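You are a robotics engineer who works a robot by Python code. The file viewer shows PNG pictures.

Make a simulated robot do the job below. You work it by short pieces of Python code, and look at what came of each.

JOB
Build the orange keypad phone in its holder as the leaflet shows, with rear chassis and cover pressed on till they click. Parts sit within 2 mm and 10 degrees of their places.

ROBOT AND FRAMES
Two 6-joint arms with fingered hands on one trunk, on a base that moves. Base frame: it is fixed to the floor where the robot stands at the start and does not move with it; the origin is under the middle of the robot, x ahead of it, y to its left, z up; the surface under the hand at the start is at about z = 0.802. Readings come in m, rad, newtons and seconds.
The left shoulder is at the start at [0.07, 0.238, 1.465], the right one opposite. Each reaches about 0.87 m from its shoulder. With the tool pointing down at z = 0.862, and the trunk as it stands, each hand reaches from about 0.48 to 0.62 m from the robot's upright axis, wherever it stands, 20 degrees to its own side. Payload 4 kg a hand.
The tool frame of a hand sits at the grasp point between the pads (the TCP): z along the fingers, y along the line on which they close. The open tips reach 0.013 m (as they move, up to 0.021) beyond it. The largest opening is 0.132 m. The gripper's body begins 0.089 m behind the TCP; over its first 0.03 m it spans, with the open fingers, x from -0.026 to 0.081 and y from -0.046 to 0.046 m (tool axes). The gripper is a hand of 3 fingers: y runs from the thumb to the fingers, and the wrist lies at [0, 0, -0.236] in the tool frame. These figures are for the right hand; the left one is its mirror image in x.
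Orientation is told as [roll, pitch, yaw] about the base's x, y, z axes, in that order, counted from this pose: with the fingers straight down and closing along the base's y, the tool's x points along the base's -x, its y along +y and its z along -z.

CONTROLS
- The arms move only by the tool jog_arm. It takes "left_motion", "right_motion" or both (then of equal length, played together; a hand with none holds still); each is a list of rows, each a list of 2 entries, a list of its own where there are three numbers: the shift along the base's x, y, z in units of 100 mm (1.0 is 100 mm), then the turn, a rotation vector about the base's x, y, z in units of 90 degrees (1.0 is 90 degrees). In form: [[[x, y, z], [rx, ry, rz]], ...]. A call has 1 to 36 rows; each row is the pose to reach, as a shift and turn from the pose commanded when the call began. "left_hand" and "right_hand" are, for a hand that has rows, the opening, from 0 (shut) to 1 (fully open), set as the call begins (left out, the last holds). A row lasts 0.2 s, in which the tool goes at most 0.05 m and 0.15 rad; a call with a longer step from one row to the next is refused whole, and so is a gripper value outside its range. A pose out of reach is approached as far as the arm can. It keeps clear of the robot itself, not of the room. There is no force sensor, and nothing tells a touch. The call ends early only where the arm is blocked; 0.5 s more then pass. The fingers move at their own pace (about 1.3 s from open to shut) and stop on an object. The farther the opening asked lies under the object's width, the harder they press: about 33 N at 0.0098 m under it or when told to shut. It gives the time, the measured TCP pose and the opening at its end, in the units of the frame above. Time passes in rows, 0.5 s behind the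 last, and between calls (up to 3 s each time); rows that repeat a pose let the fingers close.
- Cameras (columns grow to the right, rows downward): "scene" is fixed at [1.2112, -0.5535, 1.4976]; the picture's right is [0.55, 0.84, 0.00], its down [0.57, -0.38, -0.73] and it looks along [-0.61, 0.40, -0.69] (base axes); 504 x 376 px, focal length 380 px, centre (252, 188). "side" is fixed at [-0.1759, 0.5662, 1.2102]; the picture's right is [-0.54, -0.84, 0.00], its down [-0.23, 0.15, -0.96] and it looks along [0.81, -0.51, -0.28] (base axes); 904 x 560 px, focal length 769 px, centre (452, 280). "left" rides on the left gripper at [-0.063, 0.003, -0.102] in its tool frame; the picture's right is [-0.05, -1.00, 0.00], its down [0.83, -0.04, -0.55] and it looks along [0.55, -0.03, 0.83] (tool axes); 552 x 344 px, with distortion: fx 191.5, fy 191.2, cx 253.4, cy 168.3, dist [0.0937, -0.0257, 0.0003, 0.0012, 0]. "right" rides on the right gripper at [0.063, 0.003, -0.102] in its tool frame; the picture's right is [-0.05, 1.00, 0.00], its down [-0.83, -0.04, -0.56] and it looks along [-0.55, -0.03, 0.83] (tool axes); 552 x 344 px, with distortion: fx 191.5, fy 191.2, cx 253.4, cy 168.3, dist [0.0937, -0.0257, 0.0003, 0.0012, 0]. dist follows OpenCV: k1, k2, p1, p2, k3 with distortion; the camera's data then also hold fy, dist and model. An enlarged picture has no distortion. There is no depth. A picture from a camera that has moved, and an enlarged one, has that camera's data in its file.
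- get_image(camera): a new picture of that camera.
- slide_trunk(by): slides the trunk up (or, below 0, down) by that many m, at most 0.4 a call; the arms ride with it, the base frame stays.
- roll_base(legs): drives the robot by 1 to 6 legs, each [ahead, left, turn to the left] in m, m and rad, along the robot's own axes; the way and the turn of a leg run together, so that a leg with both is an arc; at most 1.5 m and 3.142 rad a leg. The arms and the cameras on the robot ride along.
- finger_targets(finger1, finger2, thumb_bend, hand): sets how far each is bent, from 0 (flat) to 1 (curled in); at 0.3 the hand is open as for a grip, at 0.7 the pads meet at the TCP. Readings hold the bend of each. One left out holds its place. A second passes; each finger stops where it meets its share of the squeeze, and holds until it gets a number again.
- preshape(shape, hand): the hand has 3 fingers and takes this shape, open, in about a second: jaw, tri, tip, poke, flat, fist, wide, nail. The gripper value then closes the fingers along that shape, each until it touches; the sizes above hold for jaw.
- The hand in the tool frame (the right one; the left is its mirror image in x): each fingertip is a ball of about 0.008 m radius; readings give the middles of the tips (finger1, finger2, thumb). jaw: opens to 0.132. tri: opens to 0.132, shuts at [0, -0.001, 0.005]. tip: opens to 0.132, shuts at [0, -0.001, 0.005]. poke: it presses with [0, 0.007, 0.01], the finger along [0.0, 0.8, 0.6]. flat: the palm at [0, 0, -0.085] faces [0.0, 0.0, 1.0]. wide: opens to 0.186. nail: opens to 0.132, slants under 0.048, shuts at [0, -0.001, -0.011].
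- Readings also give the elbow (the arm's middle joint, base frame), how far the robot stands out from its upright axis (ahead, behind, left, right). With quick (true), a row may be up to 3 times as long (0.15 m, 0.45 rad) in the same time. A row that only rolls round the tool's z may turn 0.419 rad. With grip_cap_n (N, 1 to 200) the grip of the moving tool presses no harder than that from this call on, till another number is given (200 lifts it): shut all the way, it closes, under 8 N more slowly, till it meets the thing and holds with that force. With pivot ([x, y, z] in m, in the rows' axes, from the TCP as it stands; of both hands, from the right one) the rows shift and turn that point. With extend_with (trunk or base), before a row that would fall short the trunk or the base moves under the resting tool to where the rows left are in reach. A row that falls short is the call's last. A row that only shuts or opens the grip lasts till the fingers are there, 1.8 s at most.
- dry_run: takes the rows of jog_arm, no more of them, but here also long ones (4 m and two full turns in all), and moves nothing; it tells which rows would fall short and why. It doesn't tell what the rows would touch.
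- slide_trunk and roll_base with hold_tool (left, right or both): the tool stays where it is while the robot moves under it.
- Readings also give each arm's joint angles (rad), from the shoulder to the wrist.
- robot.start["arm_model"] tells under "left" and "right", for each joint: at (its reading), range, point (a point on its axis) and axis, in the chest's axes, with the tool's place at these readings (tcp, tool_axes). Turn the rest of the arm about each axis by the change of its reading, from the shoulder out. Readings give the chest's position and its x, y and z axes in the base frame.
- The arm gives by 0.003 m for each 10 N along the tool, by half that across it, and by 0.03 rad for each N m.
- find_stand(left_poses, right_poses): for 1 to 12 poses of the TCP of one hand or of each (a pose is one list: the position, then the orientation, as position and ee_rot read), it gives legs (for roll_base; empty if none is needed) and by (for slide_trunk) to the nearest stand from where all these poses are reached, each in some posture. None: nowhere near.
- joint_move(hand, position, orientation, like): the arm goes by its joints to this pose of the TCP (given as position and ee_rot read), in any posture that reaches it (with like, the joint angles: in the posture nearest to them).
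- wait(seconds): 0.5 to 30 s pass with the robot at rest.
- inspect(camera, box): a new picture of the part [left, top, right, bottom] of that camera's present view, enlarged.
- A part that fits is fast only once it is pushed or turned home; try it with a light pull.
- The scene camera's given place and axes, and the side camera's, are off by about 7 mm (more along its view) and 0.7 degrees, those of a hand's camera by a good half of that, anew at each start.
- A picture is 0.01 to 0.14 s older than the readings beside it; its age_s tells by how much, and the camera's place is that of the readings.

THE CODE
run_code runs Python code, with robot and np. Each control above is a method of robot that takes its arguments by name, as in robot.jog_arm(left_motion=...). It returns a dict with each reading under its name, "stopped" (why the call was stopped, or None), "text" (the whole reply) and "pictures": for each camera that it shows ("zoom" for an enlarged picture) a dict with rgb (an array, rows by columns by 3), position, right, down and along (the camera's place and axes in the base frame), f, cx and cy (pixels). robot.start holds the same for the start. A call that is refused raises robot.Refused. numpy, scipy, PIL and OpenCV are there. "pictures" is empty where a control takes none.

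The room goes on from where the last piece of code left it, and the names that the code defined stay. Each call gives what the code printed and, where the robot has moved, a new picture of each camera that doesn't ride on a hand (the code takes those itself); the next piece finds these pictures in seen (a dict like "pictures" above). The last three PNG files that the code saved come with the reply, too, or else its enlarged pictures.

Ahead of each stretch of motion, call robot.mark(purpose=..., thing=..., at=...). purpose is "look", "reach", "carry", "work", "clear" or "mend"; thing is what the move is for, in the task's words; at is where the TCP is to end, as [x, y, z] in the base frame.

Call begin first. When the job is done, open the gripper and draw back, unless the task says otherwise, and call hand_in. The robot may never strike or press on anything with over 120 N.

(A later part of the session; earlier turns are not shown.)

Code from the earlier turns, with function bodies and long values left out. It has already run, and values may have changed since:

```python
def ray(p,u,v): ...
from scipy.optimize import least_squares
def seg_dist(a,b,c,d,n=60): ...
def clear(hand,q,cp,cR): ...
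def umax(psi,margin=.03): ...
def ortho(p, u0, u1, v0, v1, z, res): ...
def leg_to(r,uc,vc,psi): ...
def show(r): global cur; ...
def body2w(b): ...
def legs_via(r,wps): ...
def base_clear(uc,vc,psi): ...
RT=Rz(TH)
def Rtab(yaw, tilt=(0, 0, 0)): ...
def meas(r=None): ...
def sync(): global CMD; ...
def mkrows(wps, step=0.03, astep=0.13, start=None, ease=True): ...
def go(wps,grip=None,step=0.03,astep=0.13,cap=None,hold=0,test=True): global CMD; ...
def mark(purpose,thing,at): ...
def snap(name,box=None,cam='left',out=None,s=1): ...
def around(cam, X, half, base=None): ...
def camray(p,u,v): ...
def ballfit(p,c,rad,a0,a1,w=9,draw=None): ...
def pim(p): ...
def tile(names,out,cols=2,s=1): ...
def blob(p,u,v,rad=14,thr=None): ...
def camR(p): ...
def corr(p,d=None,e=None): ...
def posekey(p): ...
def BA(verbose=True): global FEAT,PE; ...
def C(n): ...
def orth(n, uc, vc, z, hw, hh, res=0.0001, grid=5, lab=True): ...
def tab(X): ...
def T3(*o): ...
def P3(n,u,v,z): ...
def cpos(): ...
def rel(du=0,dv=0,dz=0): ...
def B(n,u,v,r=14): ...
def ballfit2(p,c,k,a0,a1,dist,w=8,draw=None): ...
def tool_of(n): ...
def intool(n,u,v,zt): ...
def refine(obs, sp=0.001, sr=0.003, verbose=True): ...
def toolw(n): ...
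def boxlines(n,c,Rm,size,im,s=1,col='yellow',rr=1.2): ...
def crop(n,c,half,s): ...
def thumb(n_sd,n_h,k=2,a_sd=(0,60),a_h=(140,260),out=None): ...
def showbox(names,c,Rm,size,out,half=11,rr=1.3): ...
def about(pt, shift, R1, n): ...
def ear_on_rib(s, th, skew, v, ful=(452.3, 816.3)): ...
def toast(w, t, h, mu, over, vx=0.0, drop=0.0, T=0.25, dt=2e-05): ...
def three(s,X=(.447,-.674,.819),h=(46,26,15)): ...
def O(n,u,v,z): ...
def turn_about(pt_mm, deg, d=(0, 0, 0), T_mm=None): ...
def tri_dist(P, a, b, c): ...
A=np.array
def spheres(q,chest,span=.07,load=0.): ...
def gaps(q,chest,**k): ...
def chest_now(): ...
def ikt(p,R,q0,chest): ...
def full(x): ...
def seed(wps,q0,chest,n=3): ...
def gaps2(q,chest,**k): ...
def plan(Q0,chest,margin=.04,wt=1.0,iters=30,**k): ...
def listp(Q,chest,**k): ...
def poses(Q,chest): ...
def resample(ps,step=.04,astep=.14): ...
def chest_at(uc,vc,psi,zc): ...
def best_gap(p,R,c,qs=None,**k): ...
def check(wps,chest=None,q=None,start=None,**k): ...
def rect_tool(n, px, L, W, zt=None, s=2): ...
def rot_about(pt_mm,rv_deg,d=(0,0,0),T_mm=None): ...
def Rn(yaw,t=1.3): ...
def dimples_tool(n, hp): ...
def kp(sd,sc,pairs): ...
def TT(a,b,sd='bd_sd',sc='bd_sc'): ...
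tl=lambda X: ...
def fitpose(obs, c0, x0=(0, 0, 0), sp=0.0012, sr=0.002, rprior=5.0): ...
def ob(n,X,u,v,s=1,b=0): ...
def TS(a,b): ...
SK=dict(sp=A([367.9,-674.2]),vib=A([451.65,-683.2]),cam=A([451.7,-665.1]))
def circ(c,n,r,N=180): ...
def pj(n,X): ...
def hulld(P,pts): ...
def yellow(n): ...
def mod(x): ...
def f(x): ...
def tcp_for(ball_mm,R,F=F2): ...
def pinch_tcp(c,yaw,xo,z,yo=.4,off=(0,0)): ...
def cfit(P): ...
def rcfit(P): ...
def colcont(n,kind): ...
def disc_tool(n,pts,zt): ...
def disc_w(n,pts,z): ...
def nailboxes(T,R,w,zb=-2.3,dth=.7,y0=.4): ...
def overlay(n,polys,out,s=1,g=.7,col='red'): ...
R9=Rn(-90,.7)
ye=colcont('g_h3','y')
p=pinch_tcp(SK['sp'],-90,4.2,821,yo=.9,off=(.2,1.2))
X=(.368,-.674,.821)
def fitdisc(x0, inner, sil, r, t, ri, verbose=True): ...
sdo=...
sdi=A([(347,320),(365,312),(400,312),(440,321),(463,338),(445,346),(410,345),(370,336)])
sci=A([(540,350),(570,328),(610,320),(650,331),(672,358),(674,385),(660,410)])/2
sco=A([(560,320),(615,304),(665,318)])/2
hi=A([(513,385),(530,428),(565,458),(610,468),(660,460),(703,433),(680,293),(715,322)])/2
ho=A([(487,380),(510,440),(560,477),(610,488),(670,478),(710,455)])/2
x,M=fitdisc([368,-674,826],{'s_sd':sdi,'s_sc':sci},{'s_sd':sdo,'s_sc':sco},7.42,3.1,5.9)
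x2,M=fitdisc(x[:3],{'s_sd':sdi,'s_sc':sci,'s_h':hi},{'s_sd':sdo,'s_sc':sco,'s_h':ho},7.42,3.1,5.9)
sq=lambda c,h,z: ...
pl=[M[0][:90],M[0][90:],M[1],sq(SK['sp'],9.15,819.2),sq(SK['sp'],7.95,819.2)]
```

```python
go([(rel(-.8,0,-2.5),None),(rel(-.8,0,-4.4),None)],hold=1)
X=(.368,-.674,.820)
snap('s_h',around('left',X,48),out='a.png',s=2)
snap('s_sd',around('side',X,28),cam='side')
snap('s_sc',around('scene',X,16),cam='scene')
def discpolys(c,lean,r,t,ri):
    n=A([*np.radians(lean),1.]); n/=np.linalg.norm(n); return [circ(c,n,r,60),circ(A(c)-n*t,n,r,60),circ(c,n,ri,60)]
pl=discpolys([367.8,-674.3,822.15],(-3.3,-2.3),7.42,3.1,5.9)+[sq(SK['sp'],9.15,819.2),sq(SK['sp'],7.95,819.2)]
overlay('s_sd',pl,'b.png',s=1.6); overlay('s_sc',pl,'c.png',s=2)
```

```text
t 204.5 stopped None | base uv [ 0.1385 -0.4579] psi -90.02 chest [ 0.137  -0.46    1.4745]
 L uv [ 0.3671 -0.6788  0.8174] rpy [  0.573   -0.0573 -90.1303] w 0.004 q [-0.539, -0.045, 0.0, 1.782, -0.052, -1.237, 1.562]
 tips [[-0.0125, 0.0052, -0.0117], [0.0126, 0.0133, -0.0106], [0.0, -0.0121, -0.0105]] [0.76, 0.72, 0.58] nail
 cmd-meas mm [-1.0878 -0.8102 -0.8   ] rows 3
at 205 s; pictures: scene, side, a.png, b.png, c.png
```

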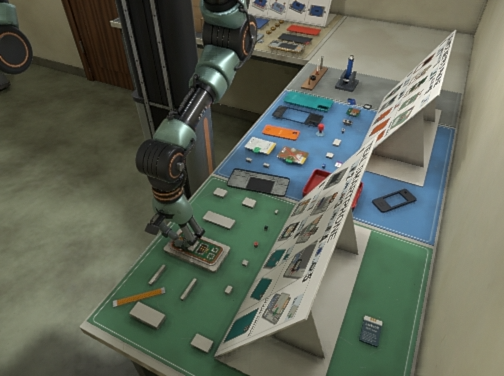

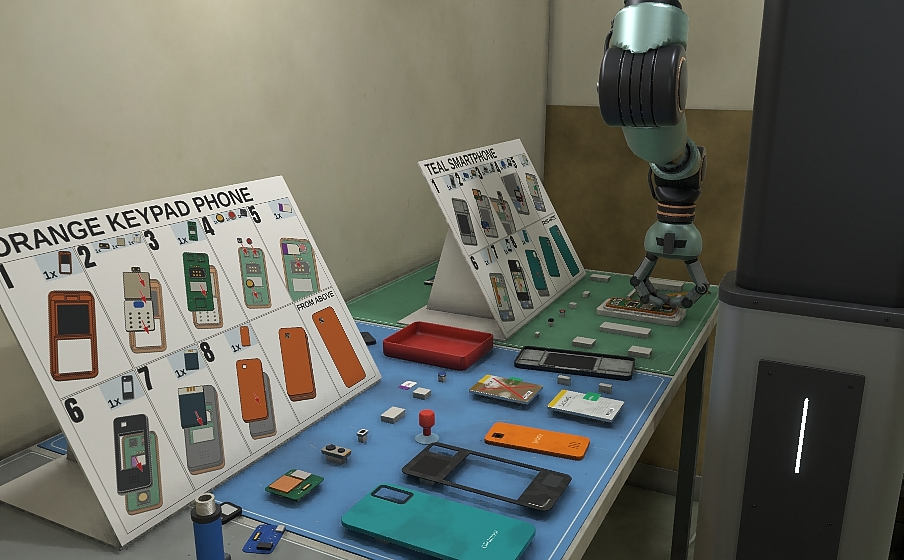

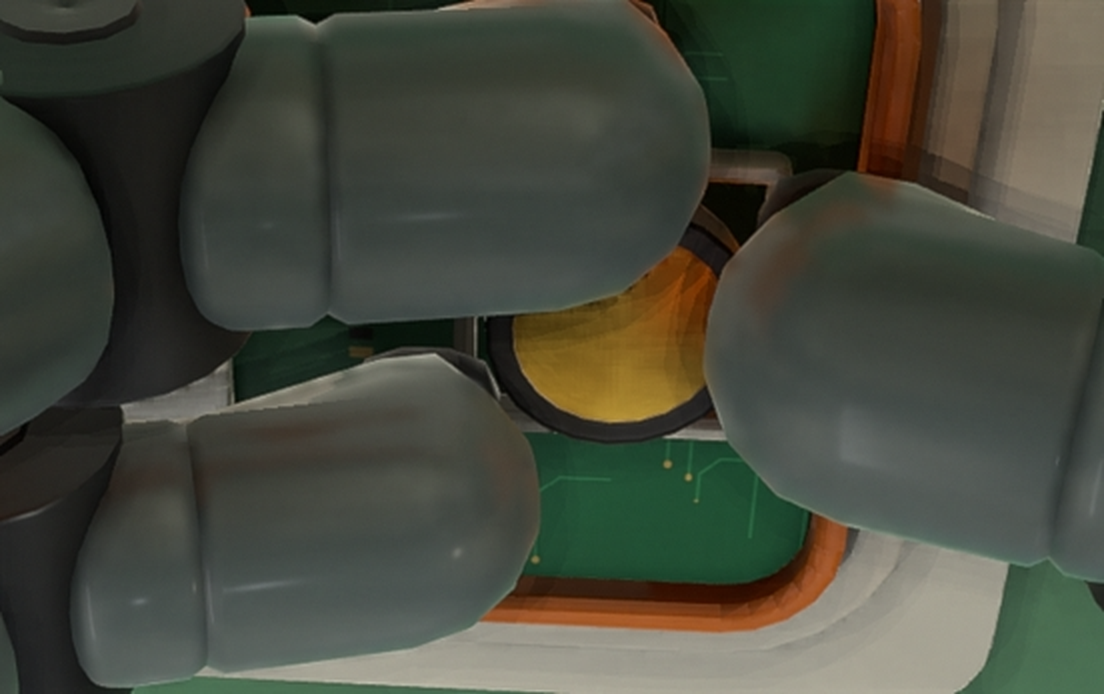

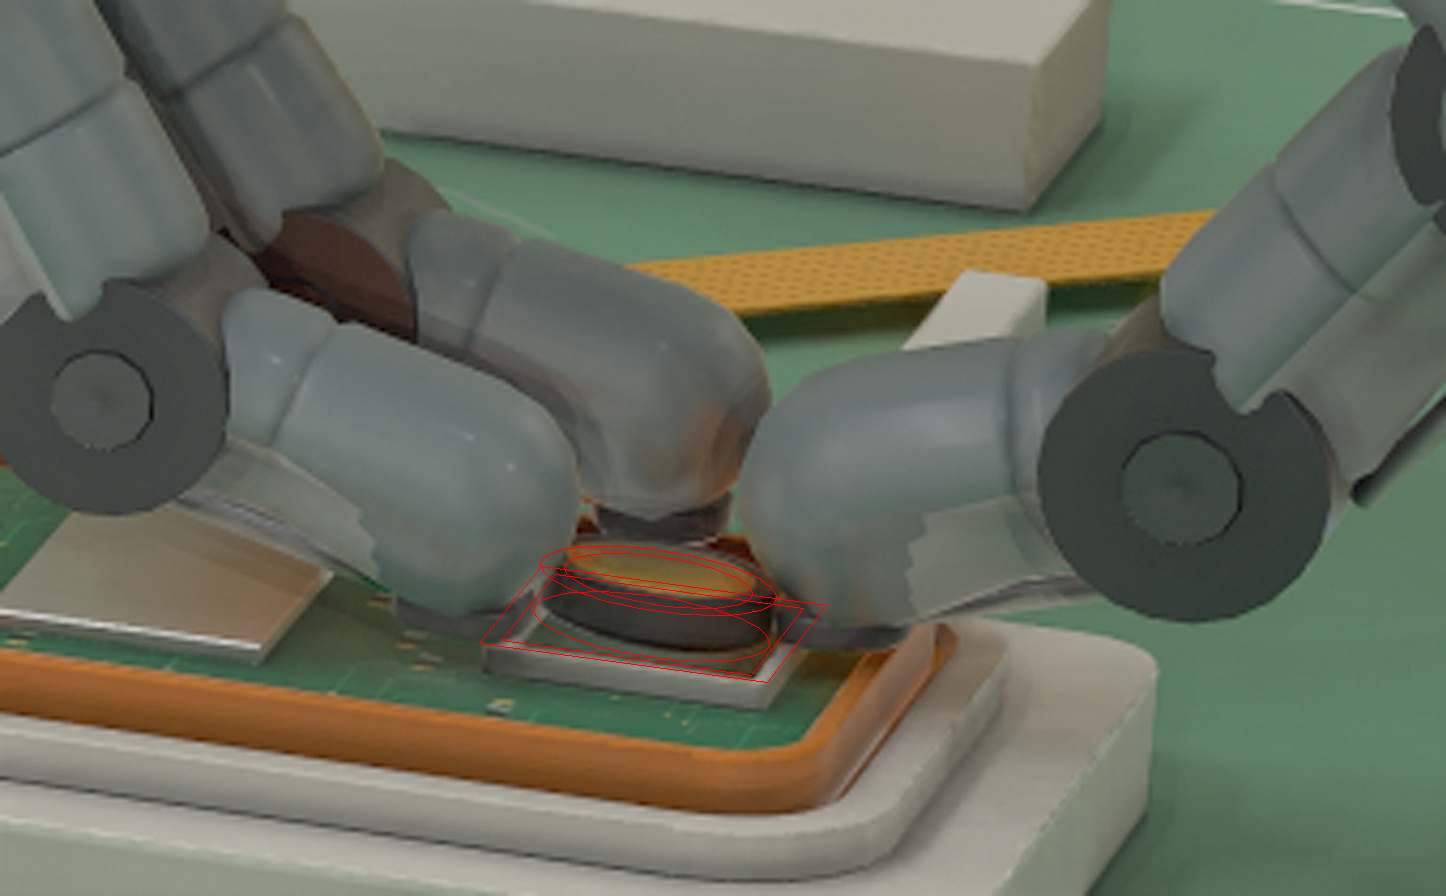

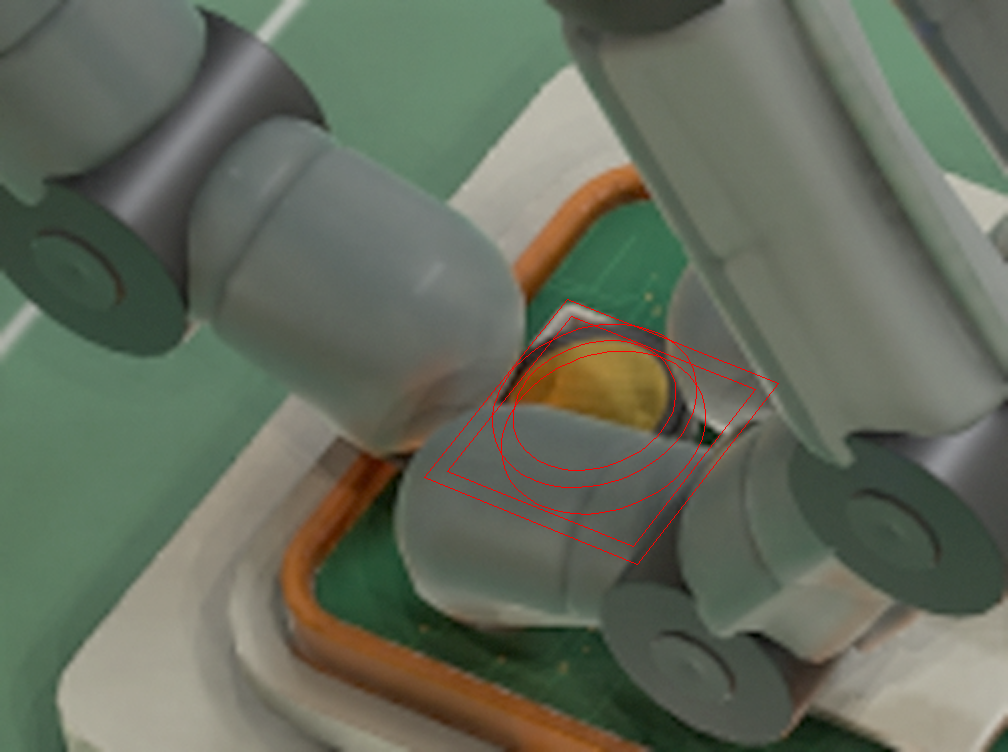

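```python
sdo2=A([(548,556),(575,541),(625,537),(700,545),(755,567),(776,592),(773,628),(740,646),(685,650),(610,640),(555,618),(543,600)])/1.6
sdi2=A([(570,555),(600,543),(655,543),(718,558),(755,584),(726,597),(670,595),(606,581)])/1.6
sci2=A([(535,368),(565,347),(605,340),(645,351),(668,378),(669,405),(657,428)])/2; sco2=A([(555,338),(610,324),(660,338)])/2
hi2=A([(513,340),(530,383),(565,412),(610,422),(660,414),(703,387),(680,247),(715,276)])/2; ho2=A([(487,335),(510,395),(560,431),(610,442),(670,432),(710,409)])/2
x,M=fitdisc([368,-674,822.5],{'s_sd':sdi2,'s_sc':sci2},{'s_sd':sdo2,'s_sc':sco2},7.42,3.1,5.9)
refine([('s_h',(358.75,-683.4,819.2),791/2,166/2),('s_h',(359.95,-682.2,819.2),767/2,186/2)])
x2,M=fitdisc(x[:3],{'s_sd':sdi2,'s_sc':sci2,'s_h':hi2},{'s_sd':sdo2,'s_sc':sco2,'s_h':ho2},7.42,3.1,5.9)
pl=[M[0][:90],M[0][90:],M[1],sq(SK['sp'],9.15,819.2),sq(SK['sp'],7.95,819.2)]
overlay('s_h',pl,'a.png',s=2); print([P3('s_h',u/2,v/2,.8192).round(2) for u,v in ((478,340),(455,340),(690,440),(690,420))])
```

```text
top centre [ 367.72 -674.87  822.71] normal lean deg [-2.9 -2.2] rms mm 0.117
pose fix [0.23 1.13 0.59] [-0.    0.   -0.01] res [ 0.1  0.5 -0.1 -0.3]
top centre [ 367.61 -674.84  822.71] normal lean deg [-2.9 -2.3] rms mm 0.149
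[array([ 375.27, -671.34,  819.2 ]), array([ 376.56, -671.27,  819.2 ]), array([ 362.83, -665.02,  819.2 ]), array([ 362.94, -666.45,  819.2 ])]
at 205 s; pictures: a.png
```

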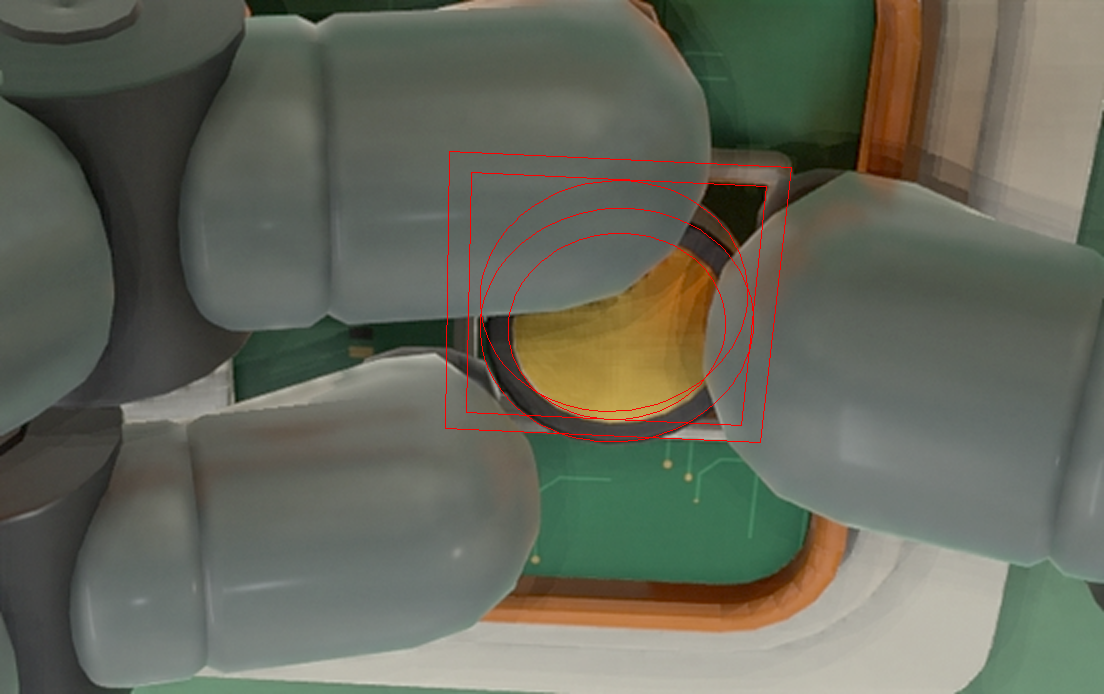

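```python
go([(rel(0.1,.7,-.2),None),(rel(0.1,.7,-1.5),None)],hold=1)
snap('s_h',around('left',X,48),out='a.png',s=2)
snap('s_sd',around('side',X,28),cam='side')
snap('s_sc',around('scene',X,16),cam='scene')
pl=discpolys([367.8,-674.25,821.4],(-2.9,-2.3),7.42,3.1,5.9)+[sq(SK['sp'],9.15,819.2),sq(SK['sp'],7.95,819.2)]
overlay('s_sd',pl,'b.png',s=1.6); overlay('s_sc',pl,'c.png',s=2)
```

```text
t 205.4 stopped None | base uv [ 0.1385 -0.4579] psi -90.02 chest [ 0.1369 -0.46    1.4745]
 L uv [ 0.3657 -0.6775  0.817 ] rpy [  0.573   -0.0573 -90.1303] w 0.0041 q [-0.539, -0.044, 0.0, 1.778, -0.051, -1.236, 1.562]
 tips [[-0.0125, 0.0052, -0.0117], [0.0126, 0.0133, -0.0106], [0.0005, -0.0109, -0.0117]] [0.76, 0.72, 0.58] nail
 cmd-meas mm [ 0.444  -1.4217 -1.9   ] rows 3
at 205 s; pictures: scene, side, a.png, b.png, c.png
```

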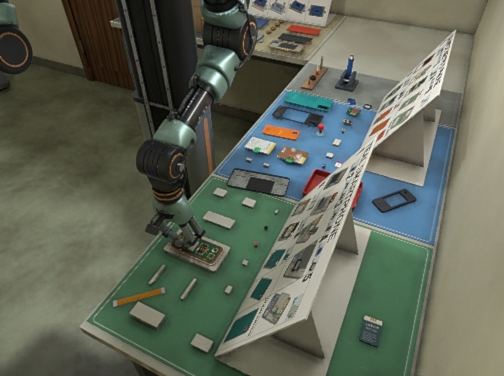

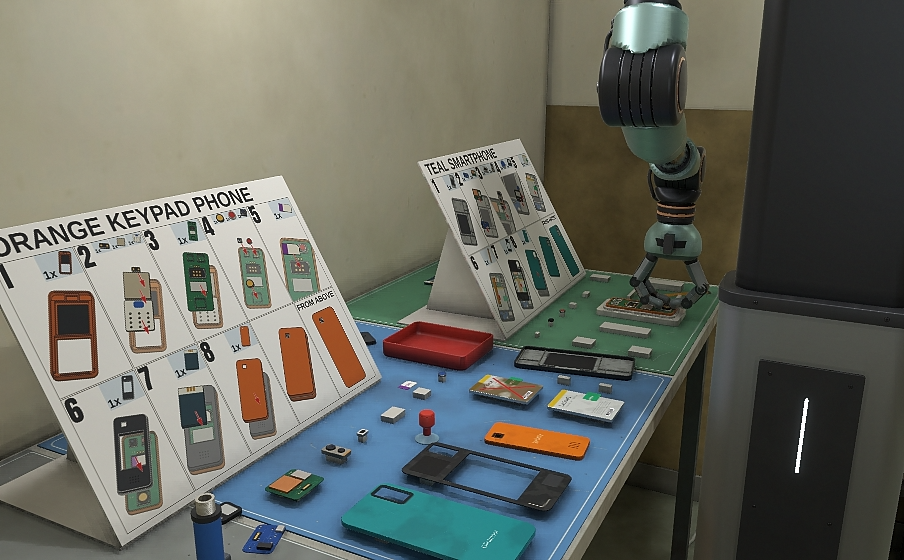

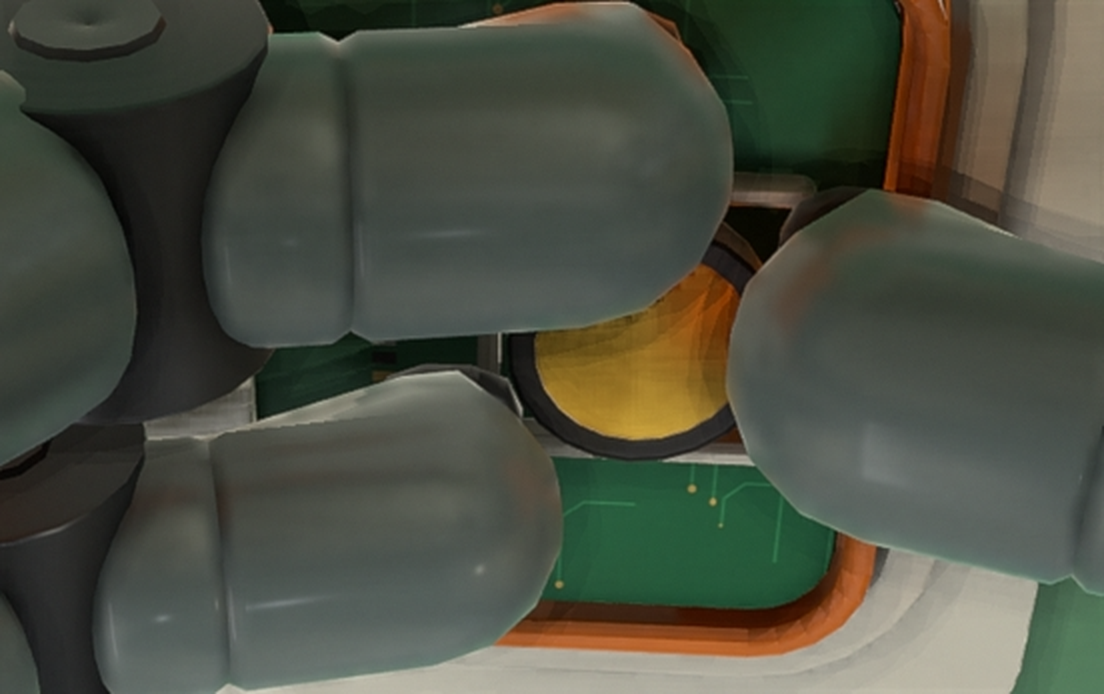

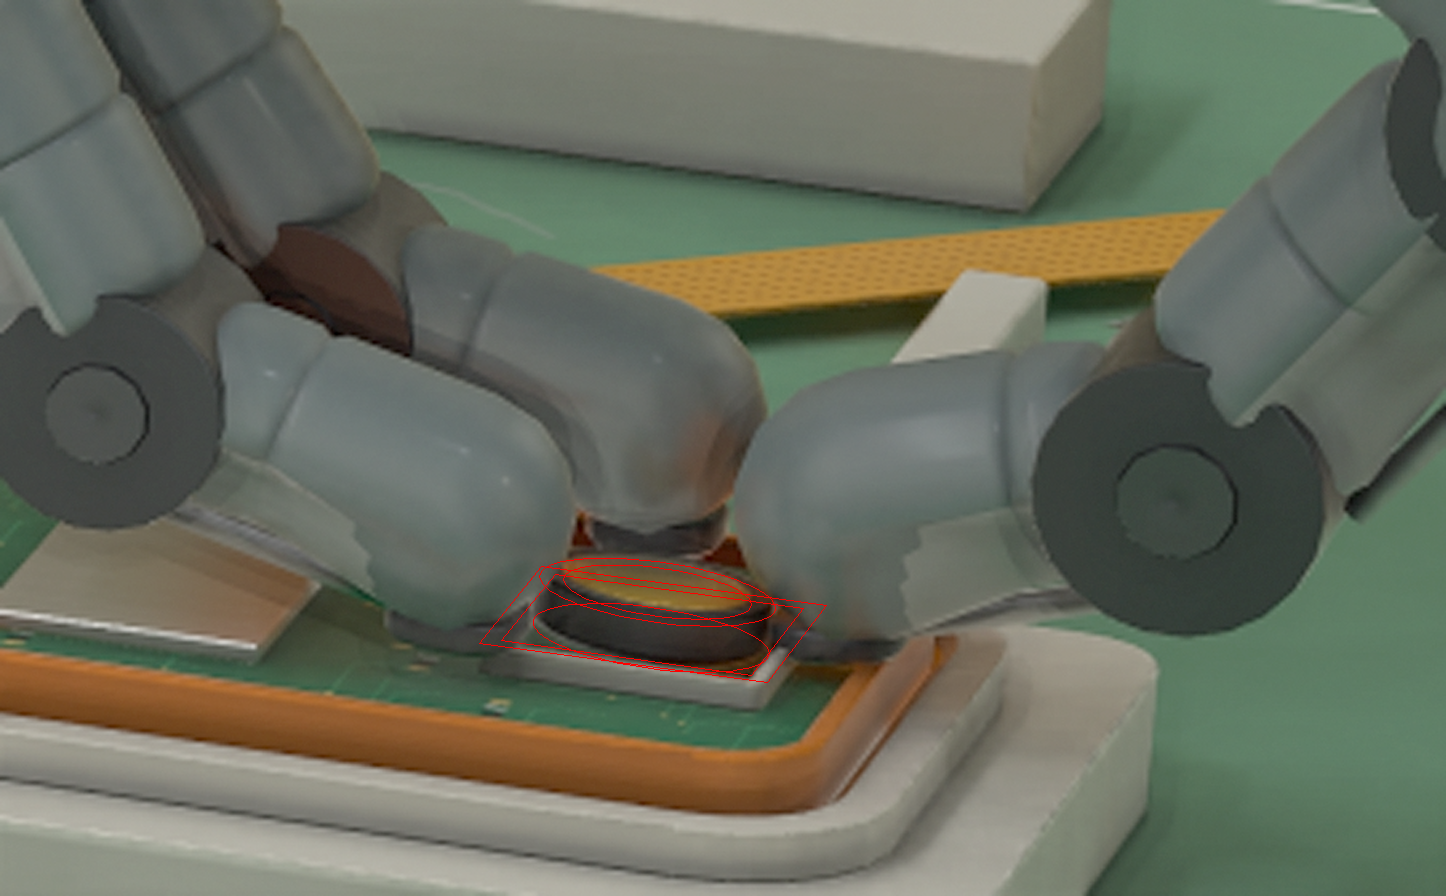

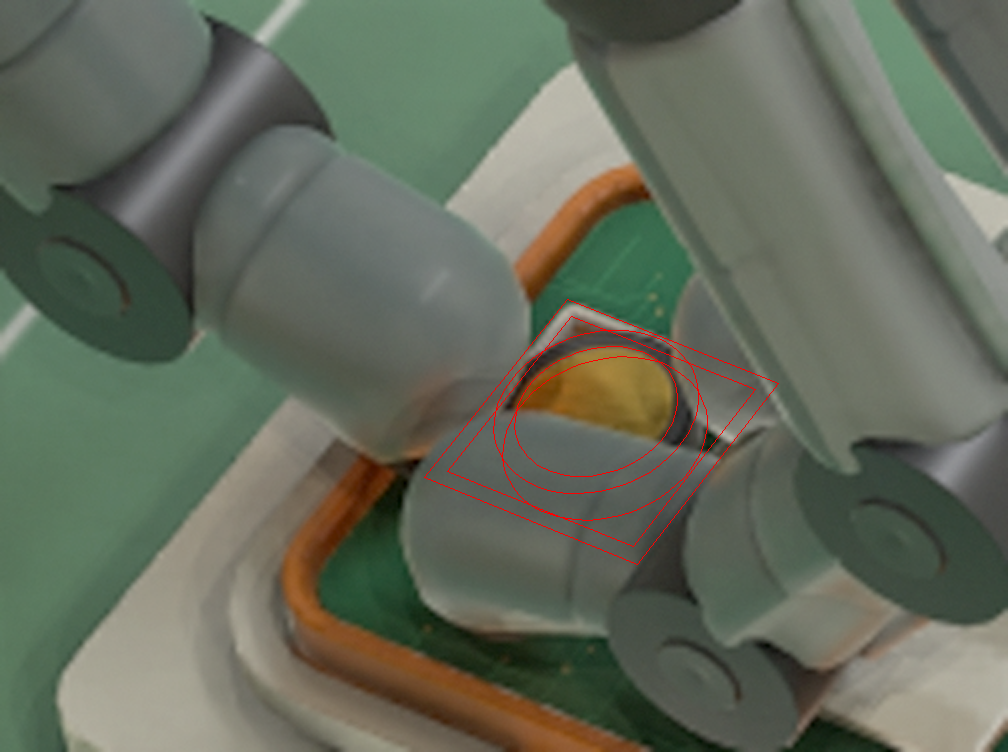

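```python
mark('clear','speaker',rel(0,0,18))
go([(rel(0,0,.3),None)],grip=.10,hold=2)
go([(rel(0,0,6),None,.006),(rel(6,0,18),None,.012)],hold=1)
snap('s_h',around('left',X,48),out='a.png',s=2)
snap('s_sd',around('side',X,28),cam='side')
snap('s_sc',around('scene',X,16),cam='scene')
pl=discpolys([368,-674.25,820.3],(0,0),7.42,3.1,5.9)
overlay('s_sd',pl[:1],'b.png',s=1.6); overlay('s_sc',pl[:1],'c.png',s=2)
```

```text
t 206.7 stopped None | base uv [ 0.1385 -0.4579] psi -90.02 chest [ 0.1371 -0.4599  1.4745]
 L uv [ 0.3654 -0.6775  0.8166] rpy [  0.573   -0.0573 -90.1303] w 0.0126 q [-0.539, -0.045, 0.0, 1.777, -0.052, -1.234, 1.562]
 tips [[-0.012, 0.0142, -0.0113], [0.012, 0.0145, -0.0116], [-0.0005, -0.0156, -0.0127]] [0.72, 0.71, 0.56] nail
 cmd-meas mm [ 0.6671 -1.4374 -1.2   ] rows 3
t 207.6 stopped None | base uv [ 0.1385 -0.4579] psi -90.02 chest [ 0.1372 -0.4599  1.4745]
 L uv [ 0.3724 -0.6771  0.833 ] rpy [  0.573   -0.1719 -90.1303] w 0.0132 q [-0.564, -0.026, 0.0, 1.852, -0.035, -1.285, 1.564]
 tips [[-0.0121, 0.015, -0.0118], [0.012, 0.0145, -0.0116], [-0.0005, -0.0156, -0.0127]] [0.71, 0.71, 0.56] nail
 cmd-meas mm [-0.3105 -1.8419  0.4   ] rows 4
at 208 s; pictures: scene, side, a.png, b.png, c.png
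```

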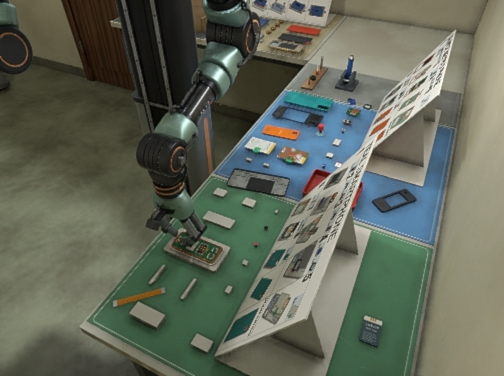

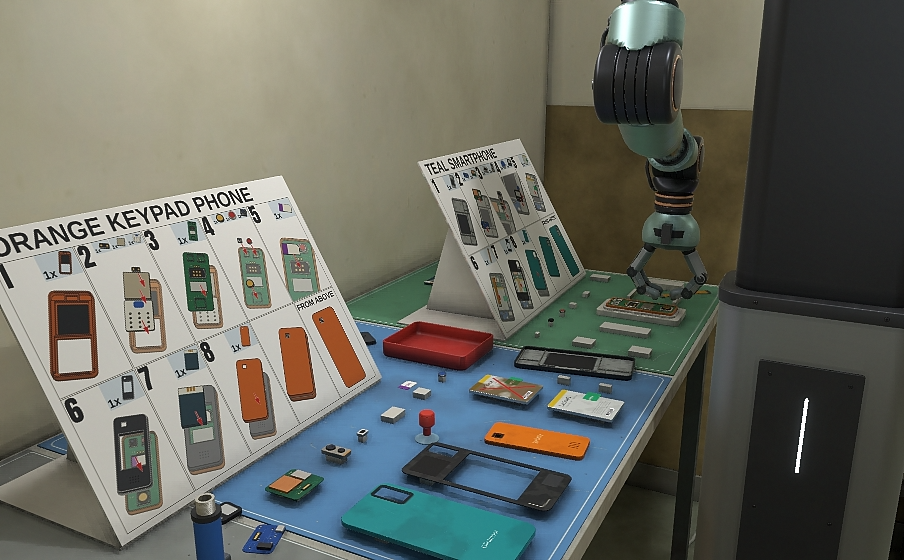

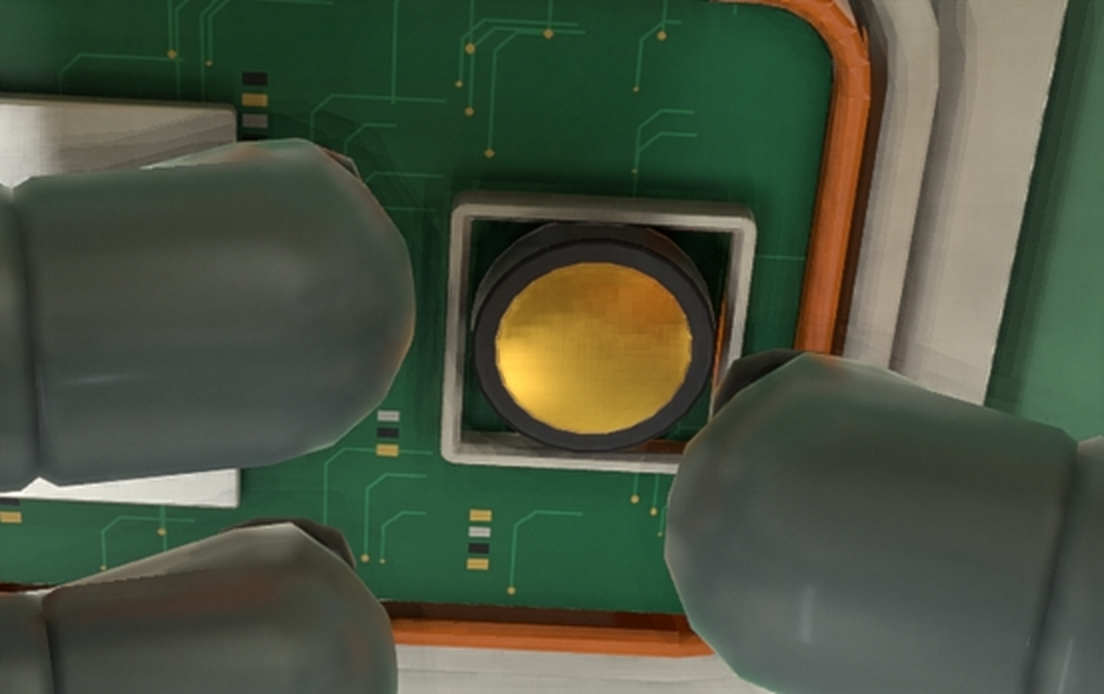

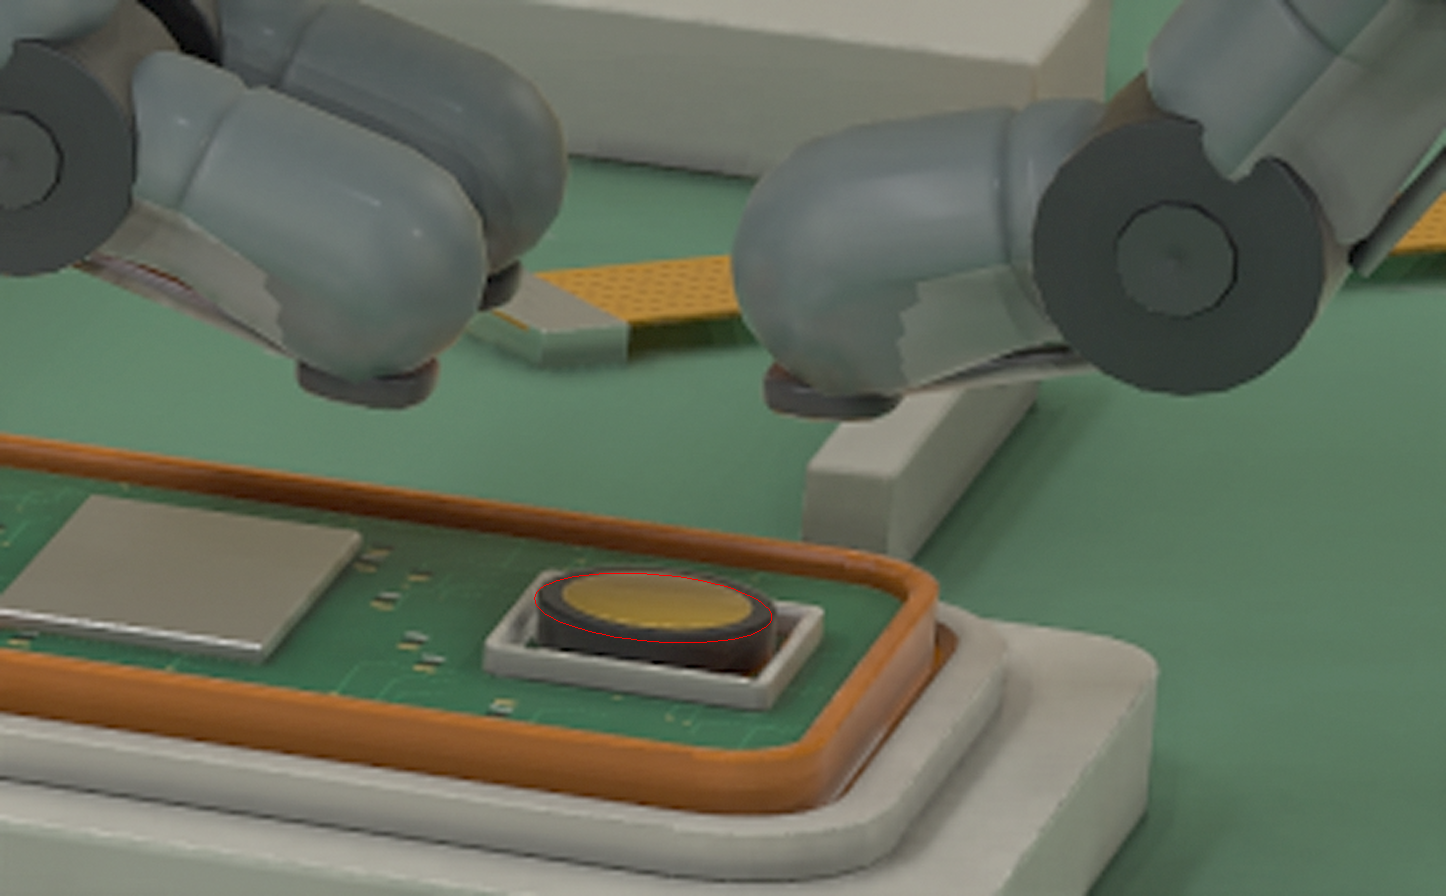

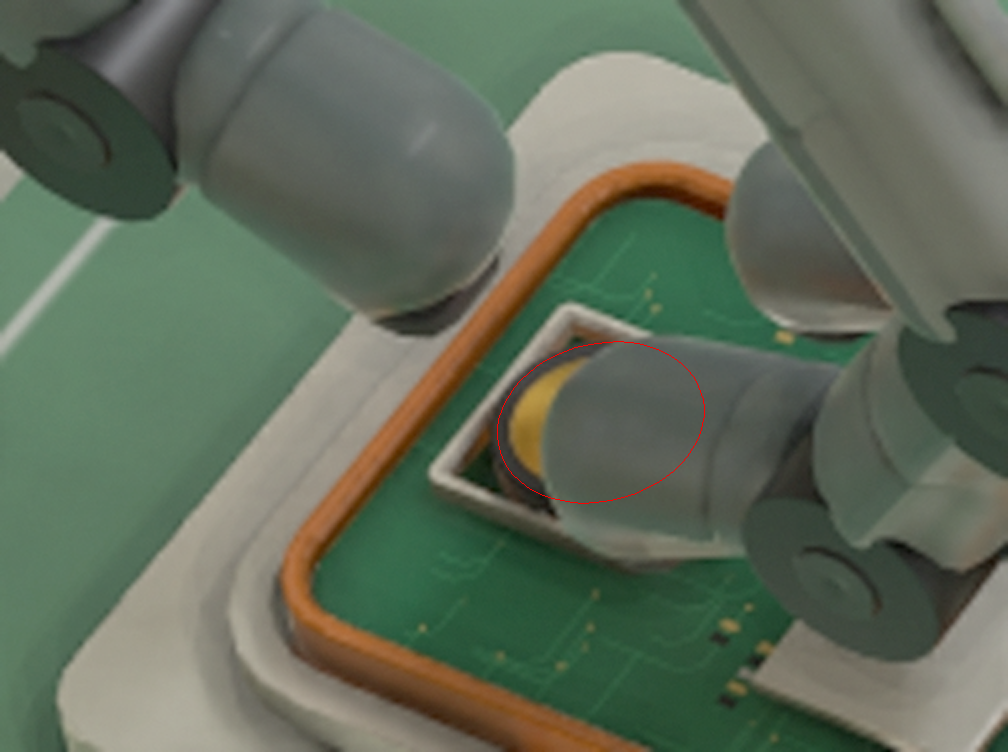

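```python
def onv(n,u,v,vv):
    o,d=ray(C(n),u,v); o=RT.T@o*1000; d=RT.T@d; return (o+d*(vv-o[1])/d[1]).round(2)
print('cmd',cpos()*1000)
print('f2 nail bottom near edge',onv('s_sd',320/1.6,400/1.6,-661.2),onv('s_sd',385/1.6,408/1.6,-661.2))
print('thumb nail',onv('s_sd',790/1.6,414/1.6,-672.5),onv('s_sd',860/1.6,419/1.6,-672.5))
snap('v_sd',around('side',(.524,-.58,.812),28),cam='side',out='b.png',s=1.5)
snap('v_sc',around('scene',(.524,-.605,.812),16),cam='scene')
snap('c_sc',around('scene',(.524,-.55,.812),16),cam='scene')
tile(['v_sc','c_sc'],'c.png',s=1.5)
snap('lf4',[196,195,330,325],cam='side',out='a.png',s=1.5)
```

```text
cmd [ 372.1 -678.9  833.4]
f2 nail bottom near edge [ 387.52 -661.2   835.18] [ 383.36 -661.2   835.22]
thumb nail [ 360.05 -672.5   835.01] [ 355.65 -672.5   835.29]
Traceback (most recent call last):
  File "code200", line 6, in <module>
    snap('v_sd',around('side',(.524,-.58,.812),28),cam='side',out='b.png',s=1.5)
    ~~~~^^^^^^^^^^^^^^^^^^^^^^^^^^^^^^^^^^^^^^^^^^^^^^^^^^^^^^^^^^^^^^^^^^^^^^^^
  File "code29", line 42, in snap
    if out: save(p,out,s)
            ~~~~^^^^^^^^^
  File "code1", line 7, in save
    if s!=1: im=im.resize((im.width*s,im.height*s),Image.LANCZOS)
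                ~~~~~~~~~^^^^^^^^^^^^^^^^^^^^^^^^^^^^^^^^^^^^^^^^
TypeError: 'float' object cannot be interpreted as an integer
at 208 s; pictures: 991_zoom.png
```

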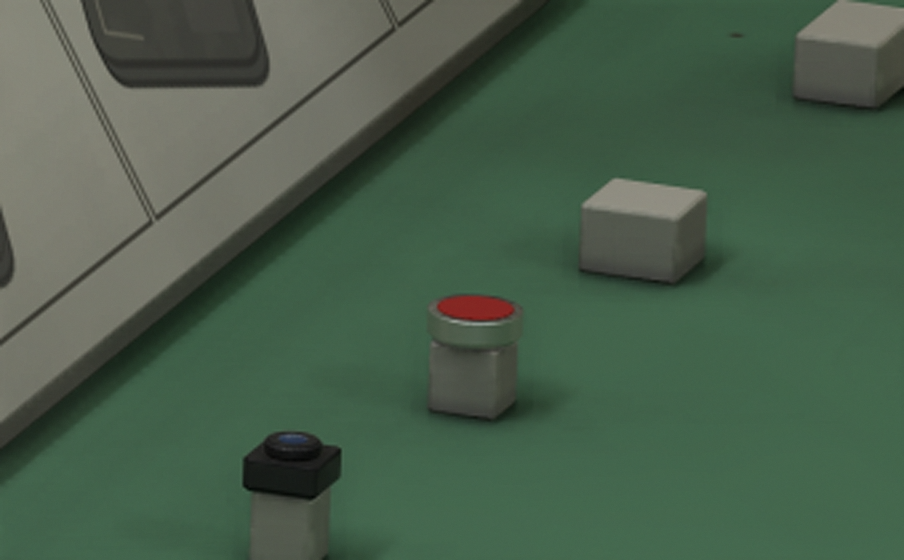

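```python
snap('v_sc',around('scene',(.524,-.605,.812),16),cam='scene')
snap('c_sc',around('scene',(.524,-.55,.812),16),cam='scene')
tile(['v_sc','c_sc'],'c.png',s=1.5)
snap('lf4',[196,195,330,325],cam='side',out='a.png',s=2)
r1=colcont('v_sd','r'); r2=colcont('v_sc','r')
x,M=fitdisc([523.9,-604.9,812.85],{'v_sd':r1[::5],'v_sc':r2[::5]},{},5,3,4.0)
print(disc_w('v_sc',r2,x[2]))
pl=discpolys(x[:3],(0,0),5,3,4)
overlay('v_sd',pl,'b.png',s=1.6)
```

```text
c.png tile size 756 564
top centre [ 523.83 -604.84  812.87] normal lean deg [-0.5  0.7] rms mm 0.056
(array([ 523.83, -604.83]), np.float64(7.65))
at 208 s; pictures: c.png, a.png, b.png
```

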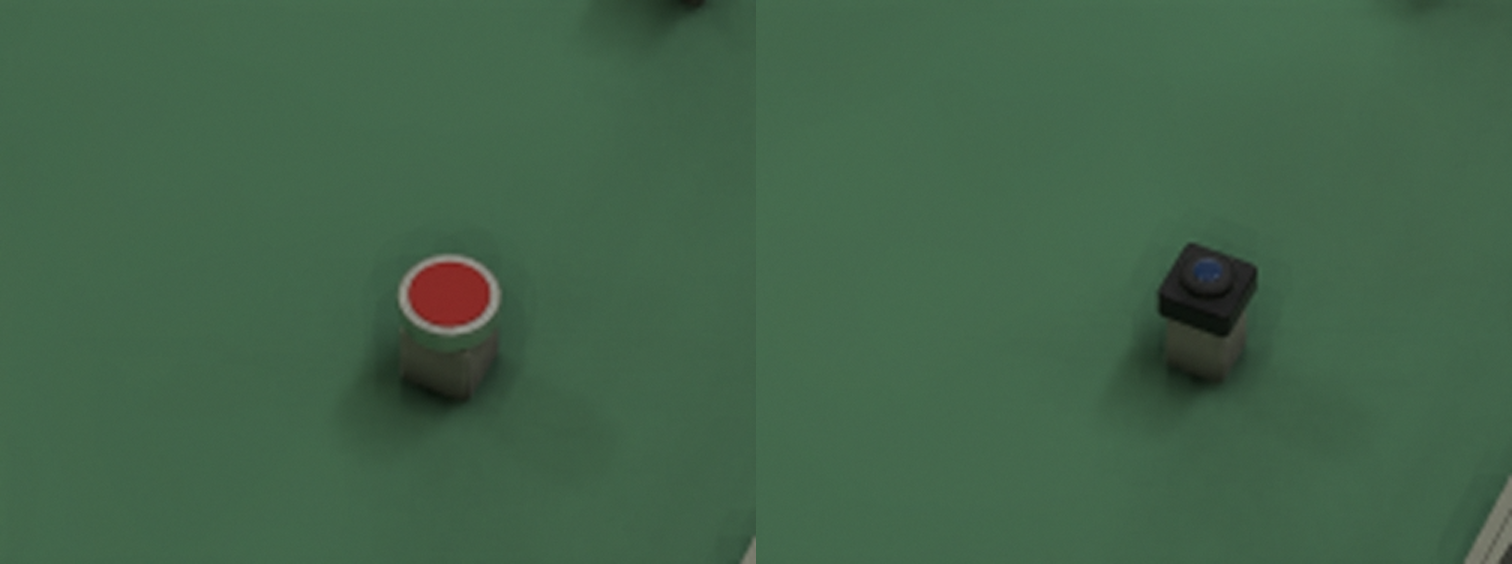

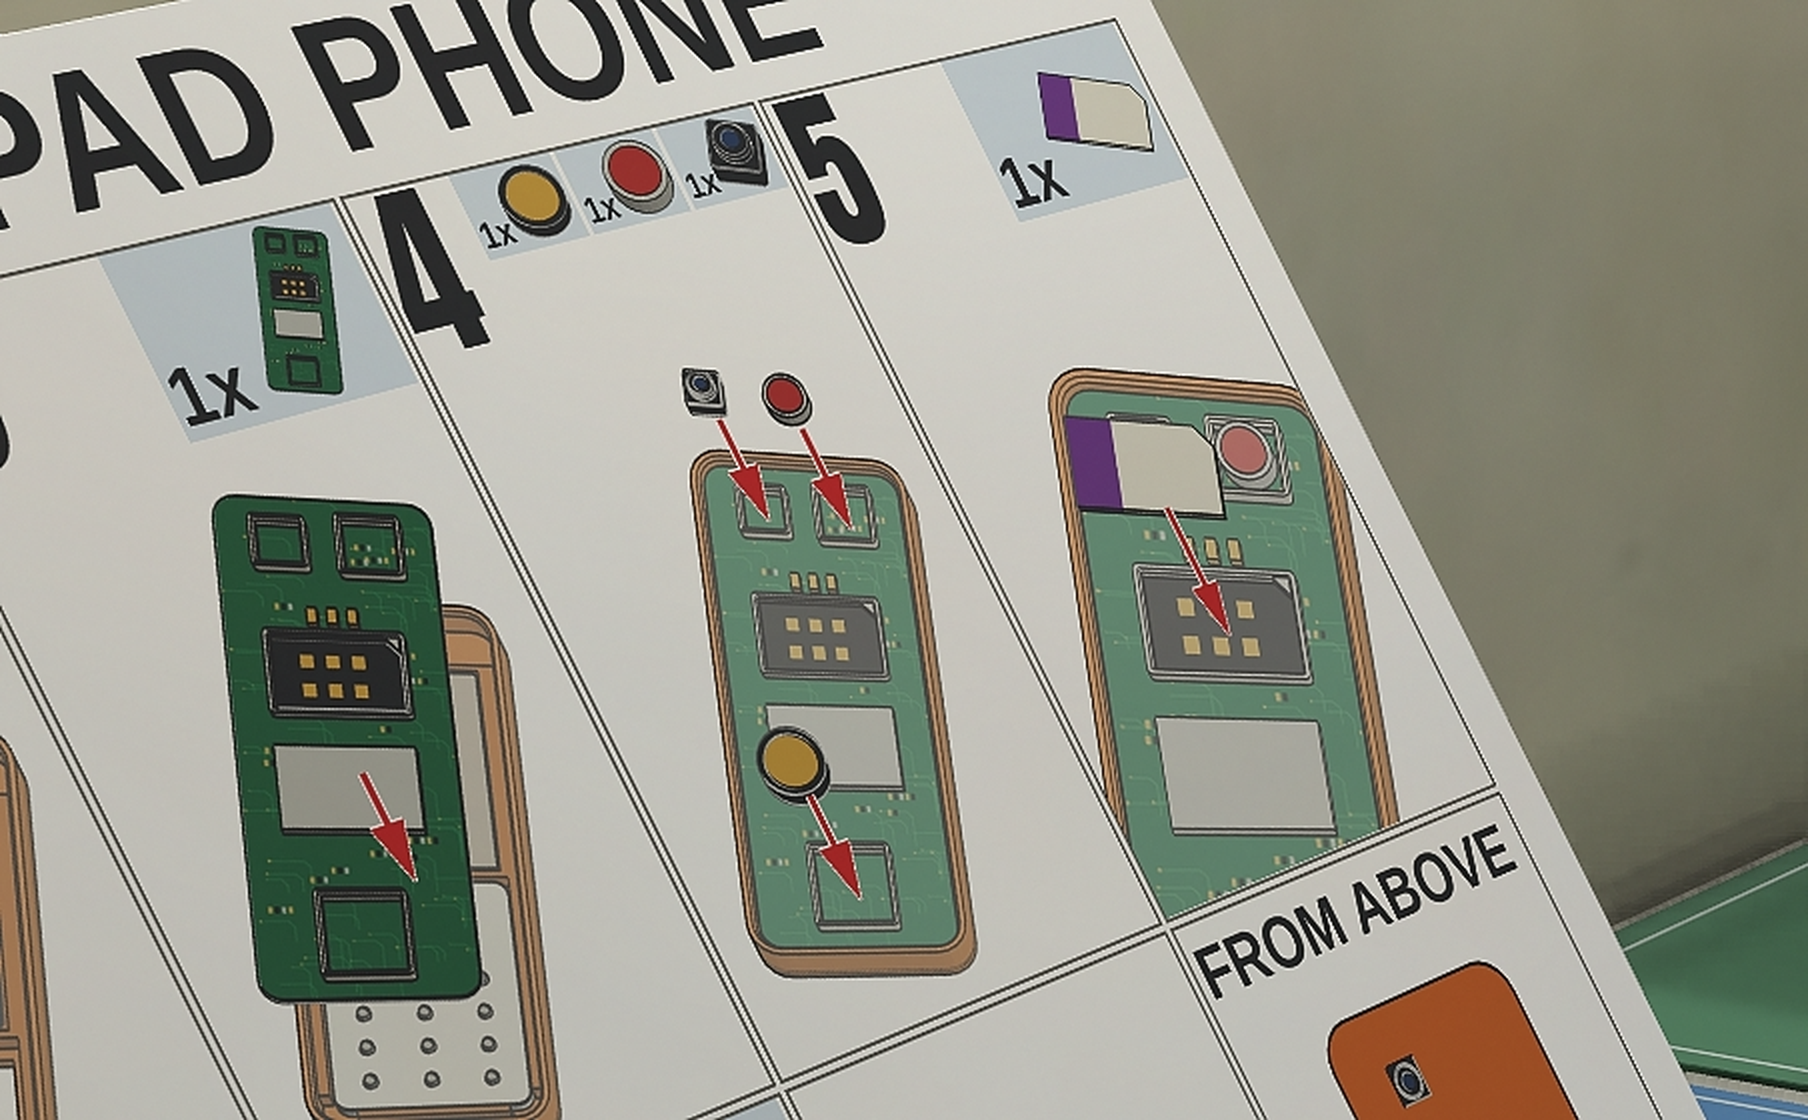

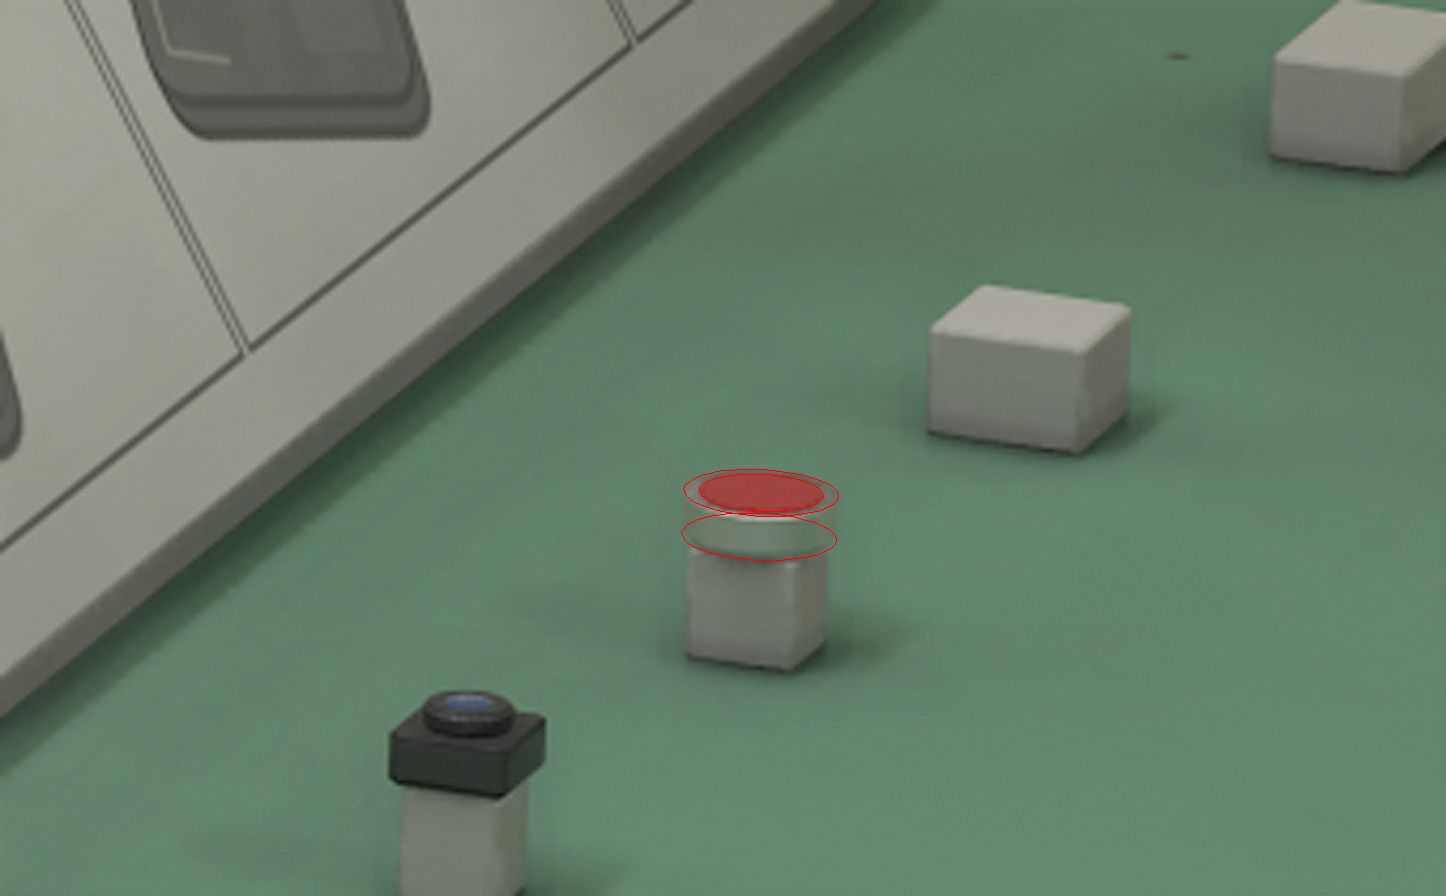

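```python
VB=A([523.85,-604.85]); p=pinch_tcp(VB,-90,6.3,813.5,off=(.8,1.5))
wps=[(p+[-.025,-.012,.024],R9,.035),(p+[0,0,.008],None,.02),(p,None,.008)]
check(wps,span=.052)
mark('reach','red vibrator',p-[0,0,.006])
go(wps,grip=.075,hold=1)
X=(.524,-.605,.813)
snap('v_h',around('left',X,40),out='a.png',s=2)
snap('v_sd',around('side',X,34),cam='side',out='b.png')
re=colcont('v_h','r')
for zt in (1,2,3): print(zt,disc_tool('v_h',re,zt))
```

```text
leaf 0.003 (array([ 0.523, -0.613,  0.814]), np.int64(34)) wall 0.309 (array([ 0.517, -0.615,  0.825]), np.int64(4)) end q [-0.72  0.51  0.    1.73  0.43 -0.99  1.67]
t 209.7 stopped None | base uv [ 0.1385 -0.4579] psi -90.02 chest [ 0.1393 -0.4591  1.4745]
 L uv [ 0.5223 -0.6113  0.8142] rpy [  0.4584  -0.0573 -90.1303] w 0.0103 q [-0.735, 0.51, 0.0, 1.744, 0.435, -0.988, 1.677]
 tips [[-0.0126, 0.013, -0.0105], [0.0119, 0.0137, -0.0107], [-0.0003, -0.0135, -0.0118]] [0.72, 0.72, 0.57] nail
 cmd-meas mm [ 0.3009 -1.3201 -0.7   ] rows 8
1 (array([ 5.37, -0.39]), np.float64(7.65))
2 (array([ 6.03, -0.45]), np.float64(7.72))
3 (array([ 6.68, -0.5 ]), np.float64(7.79))
at 210 s; pictures: scene, side, a.png, b.png
```

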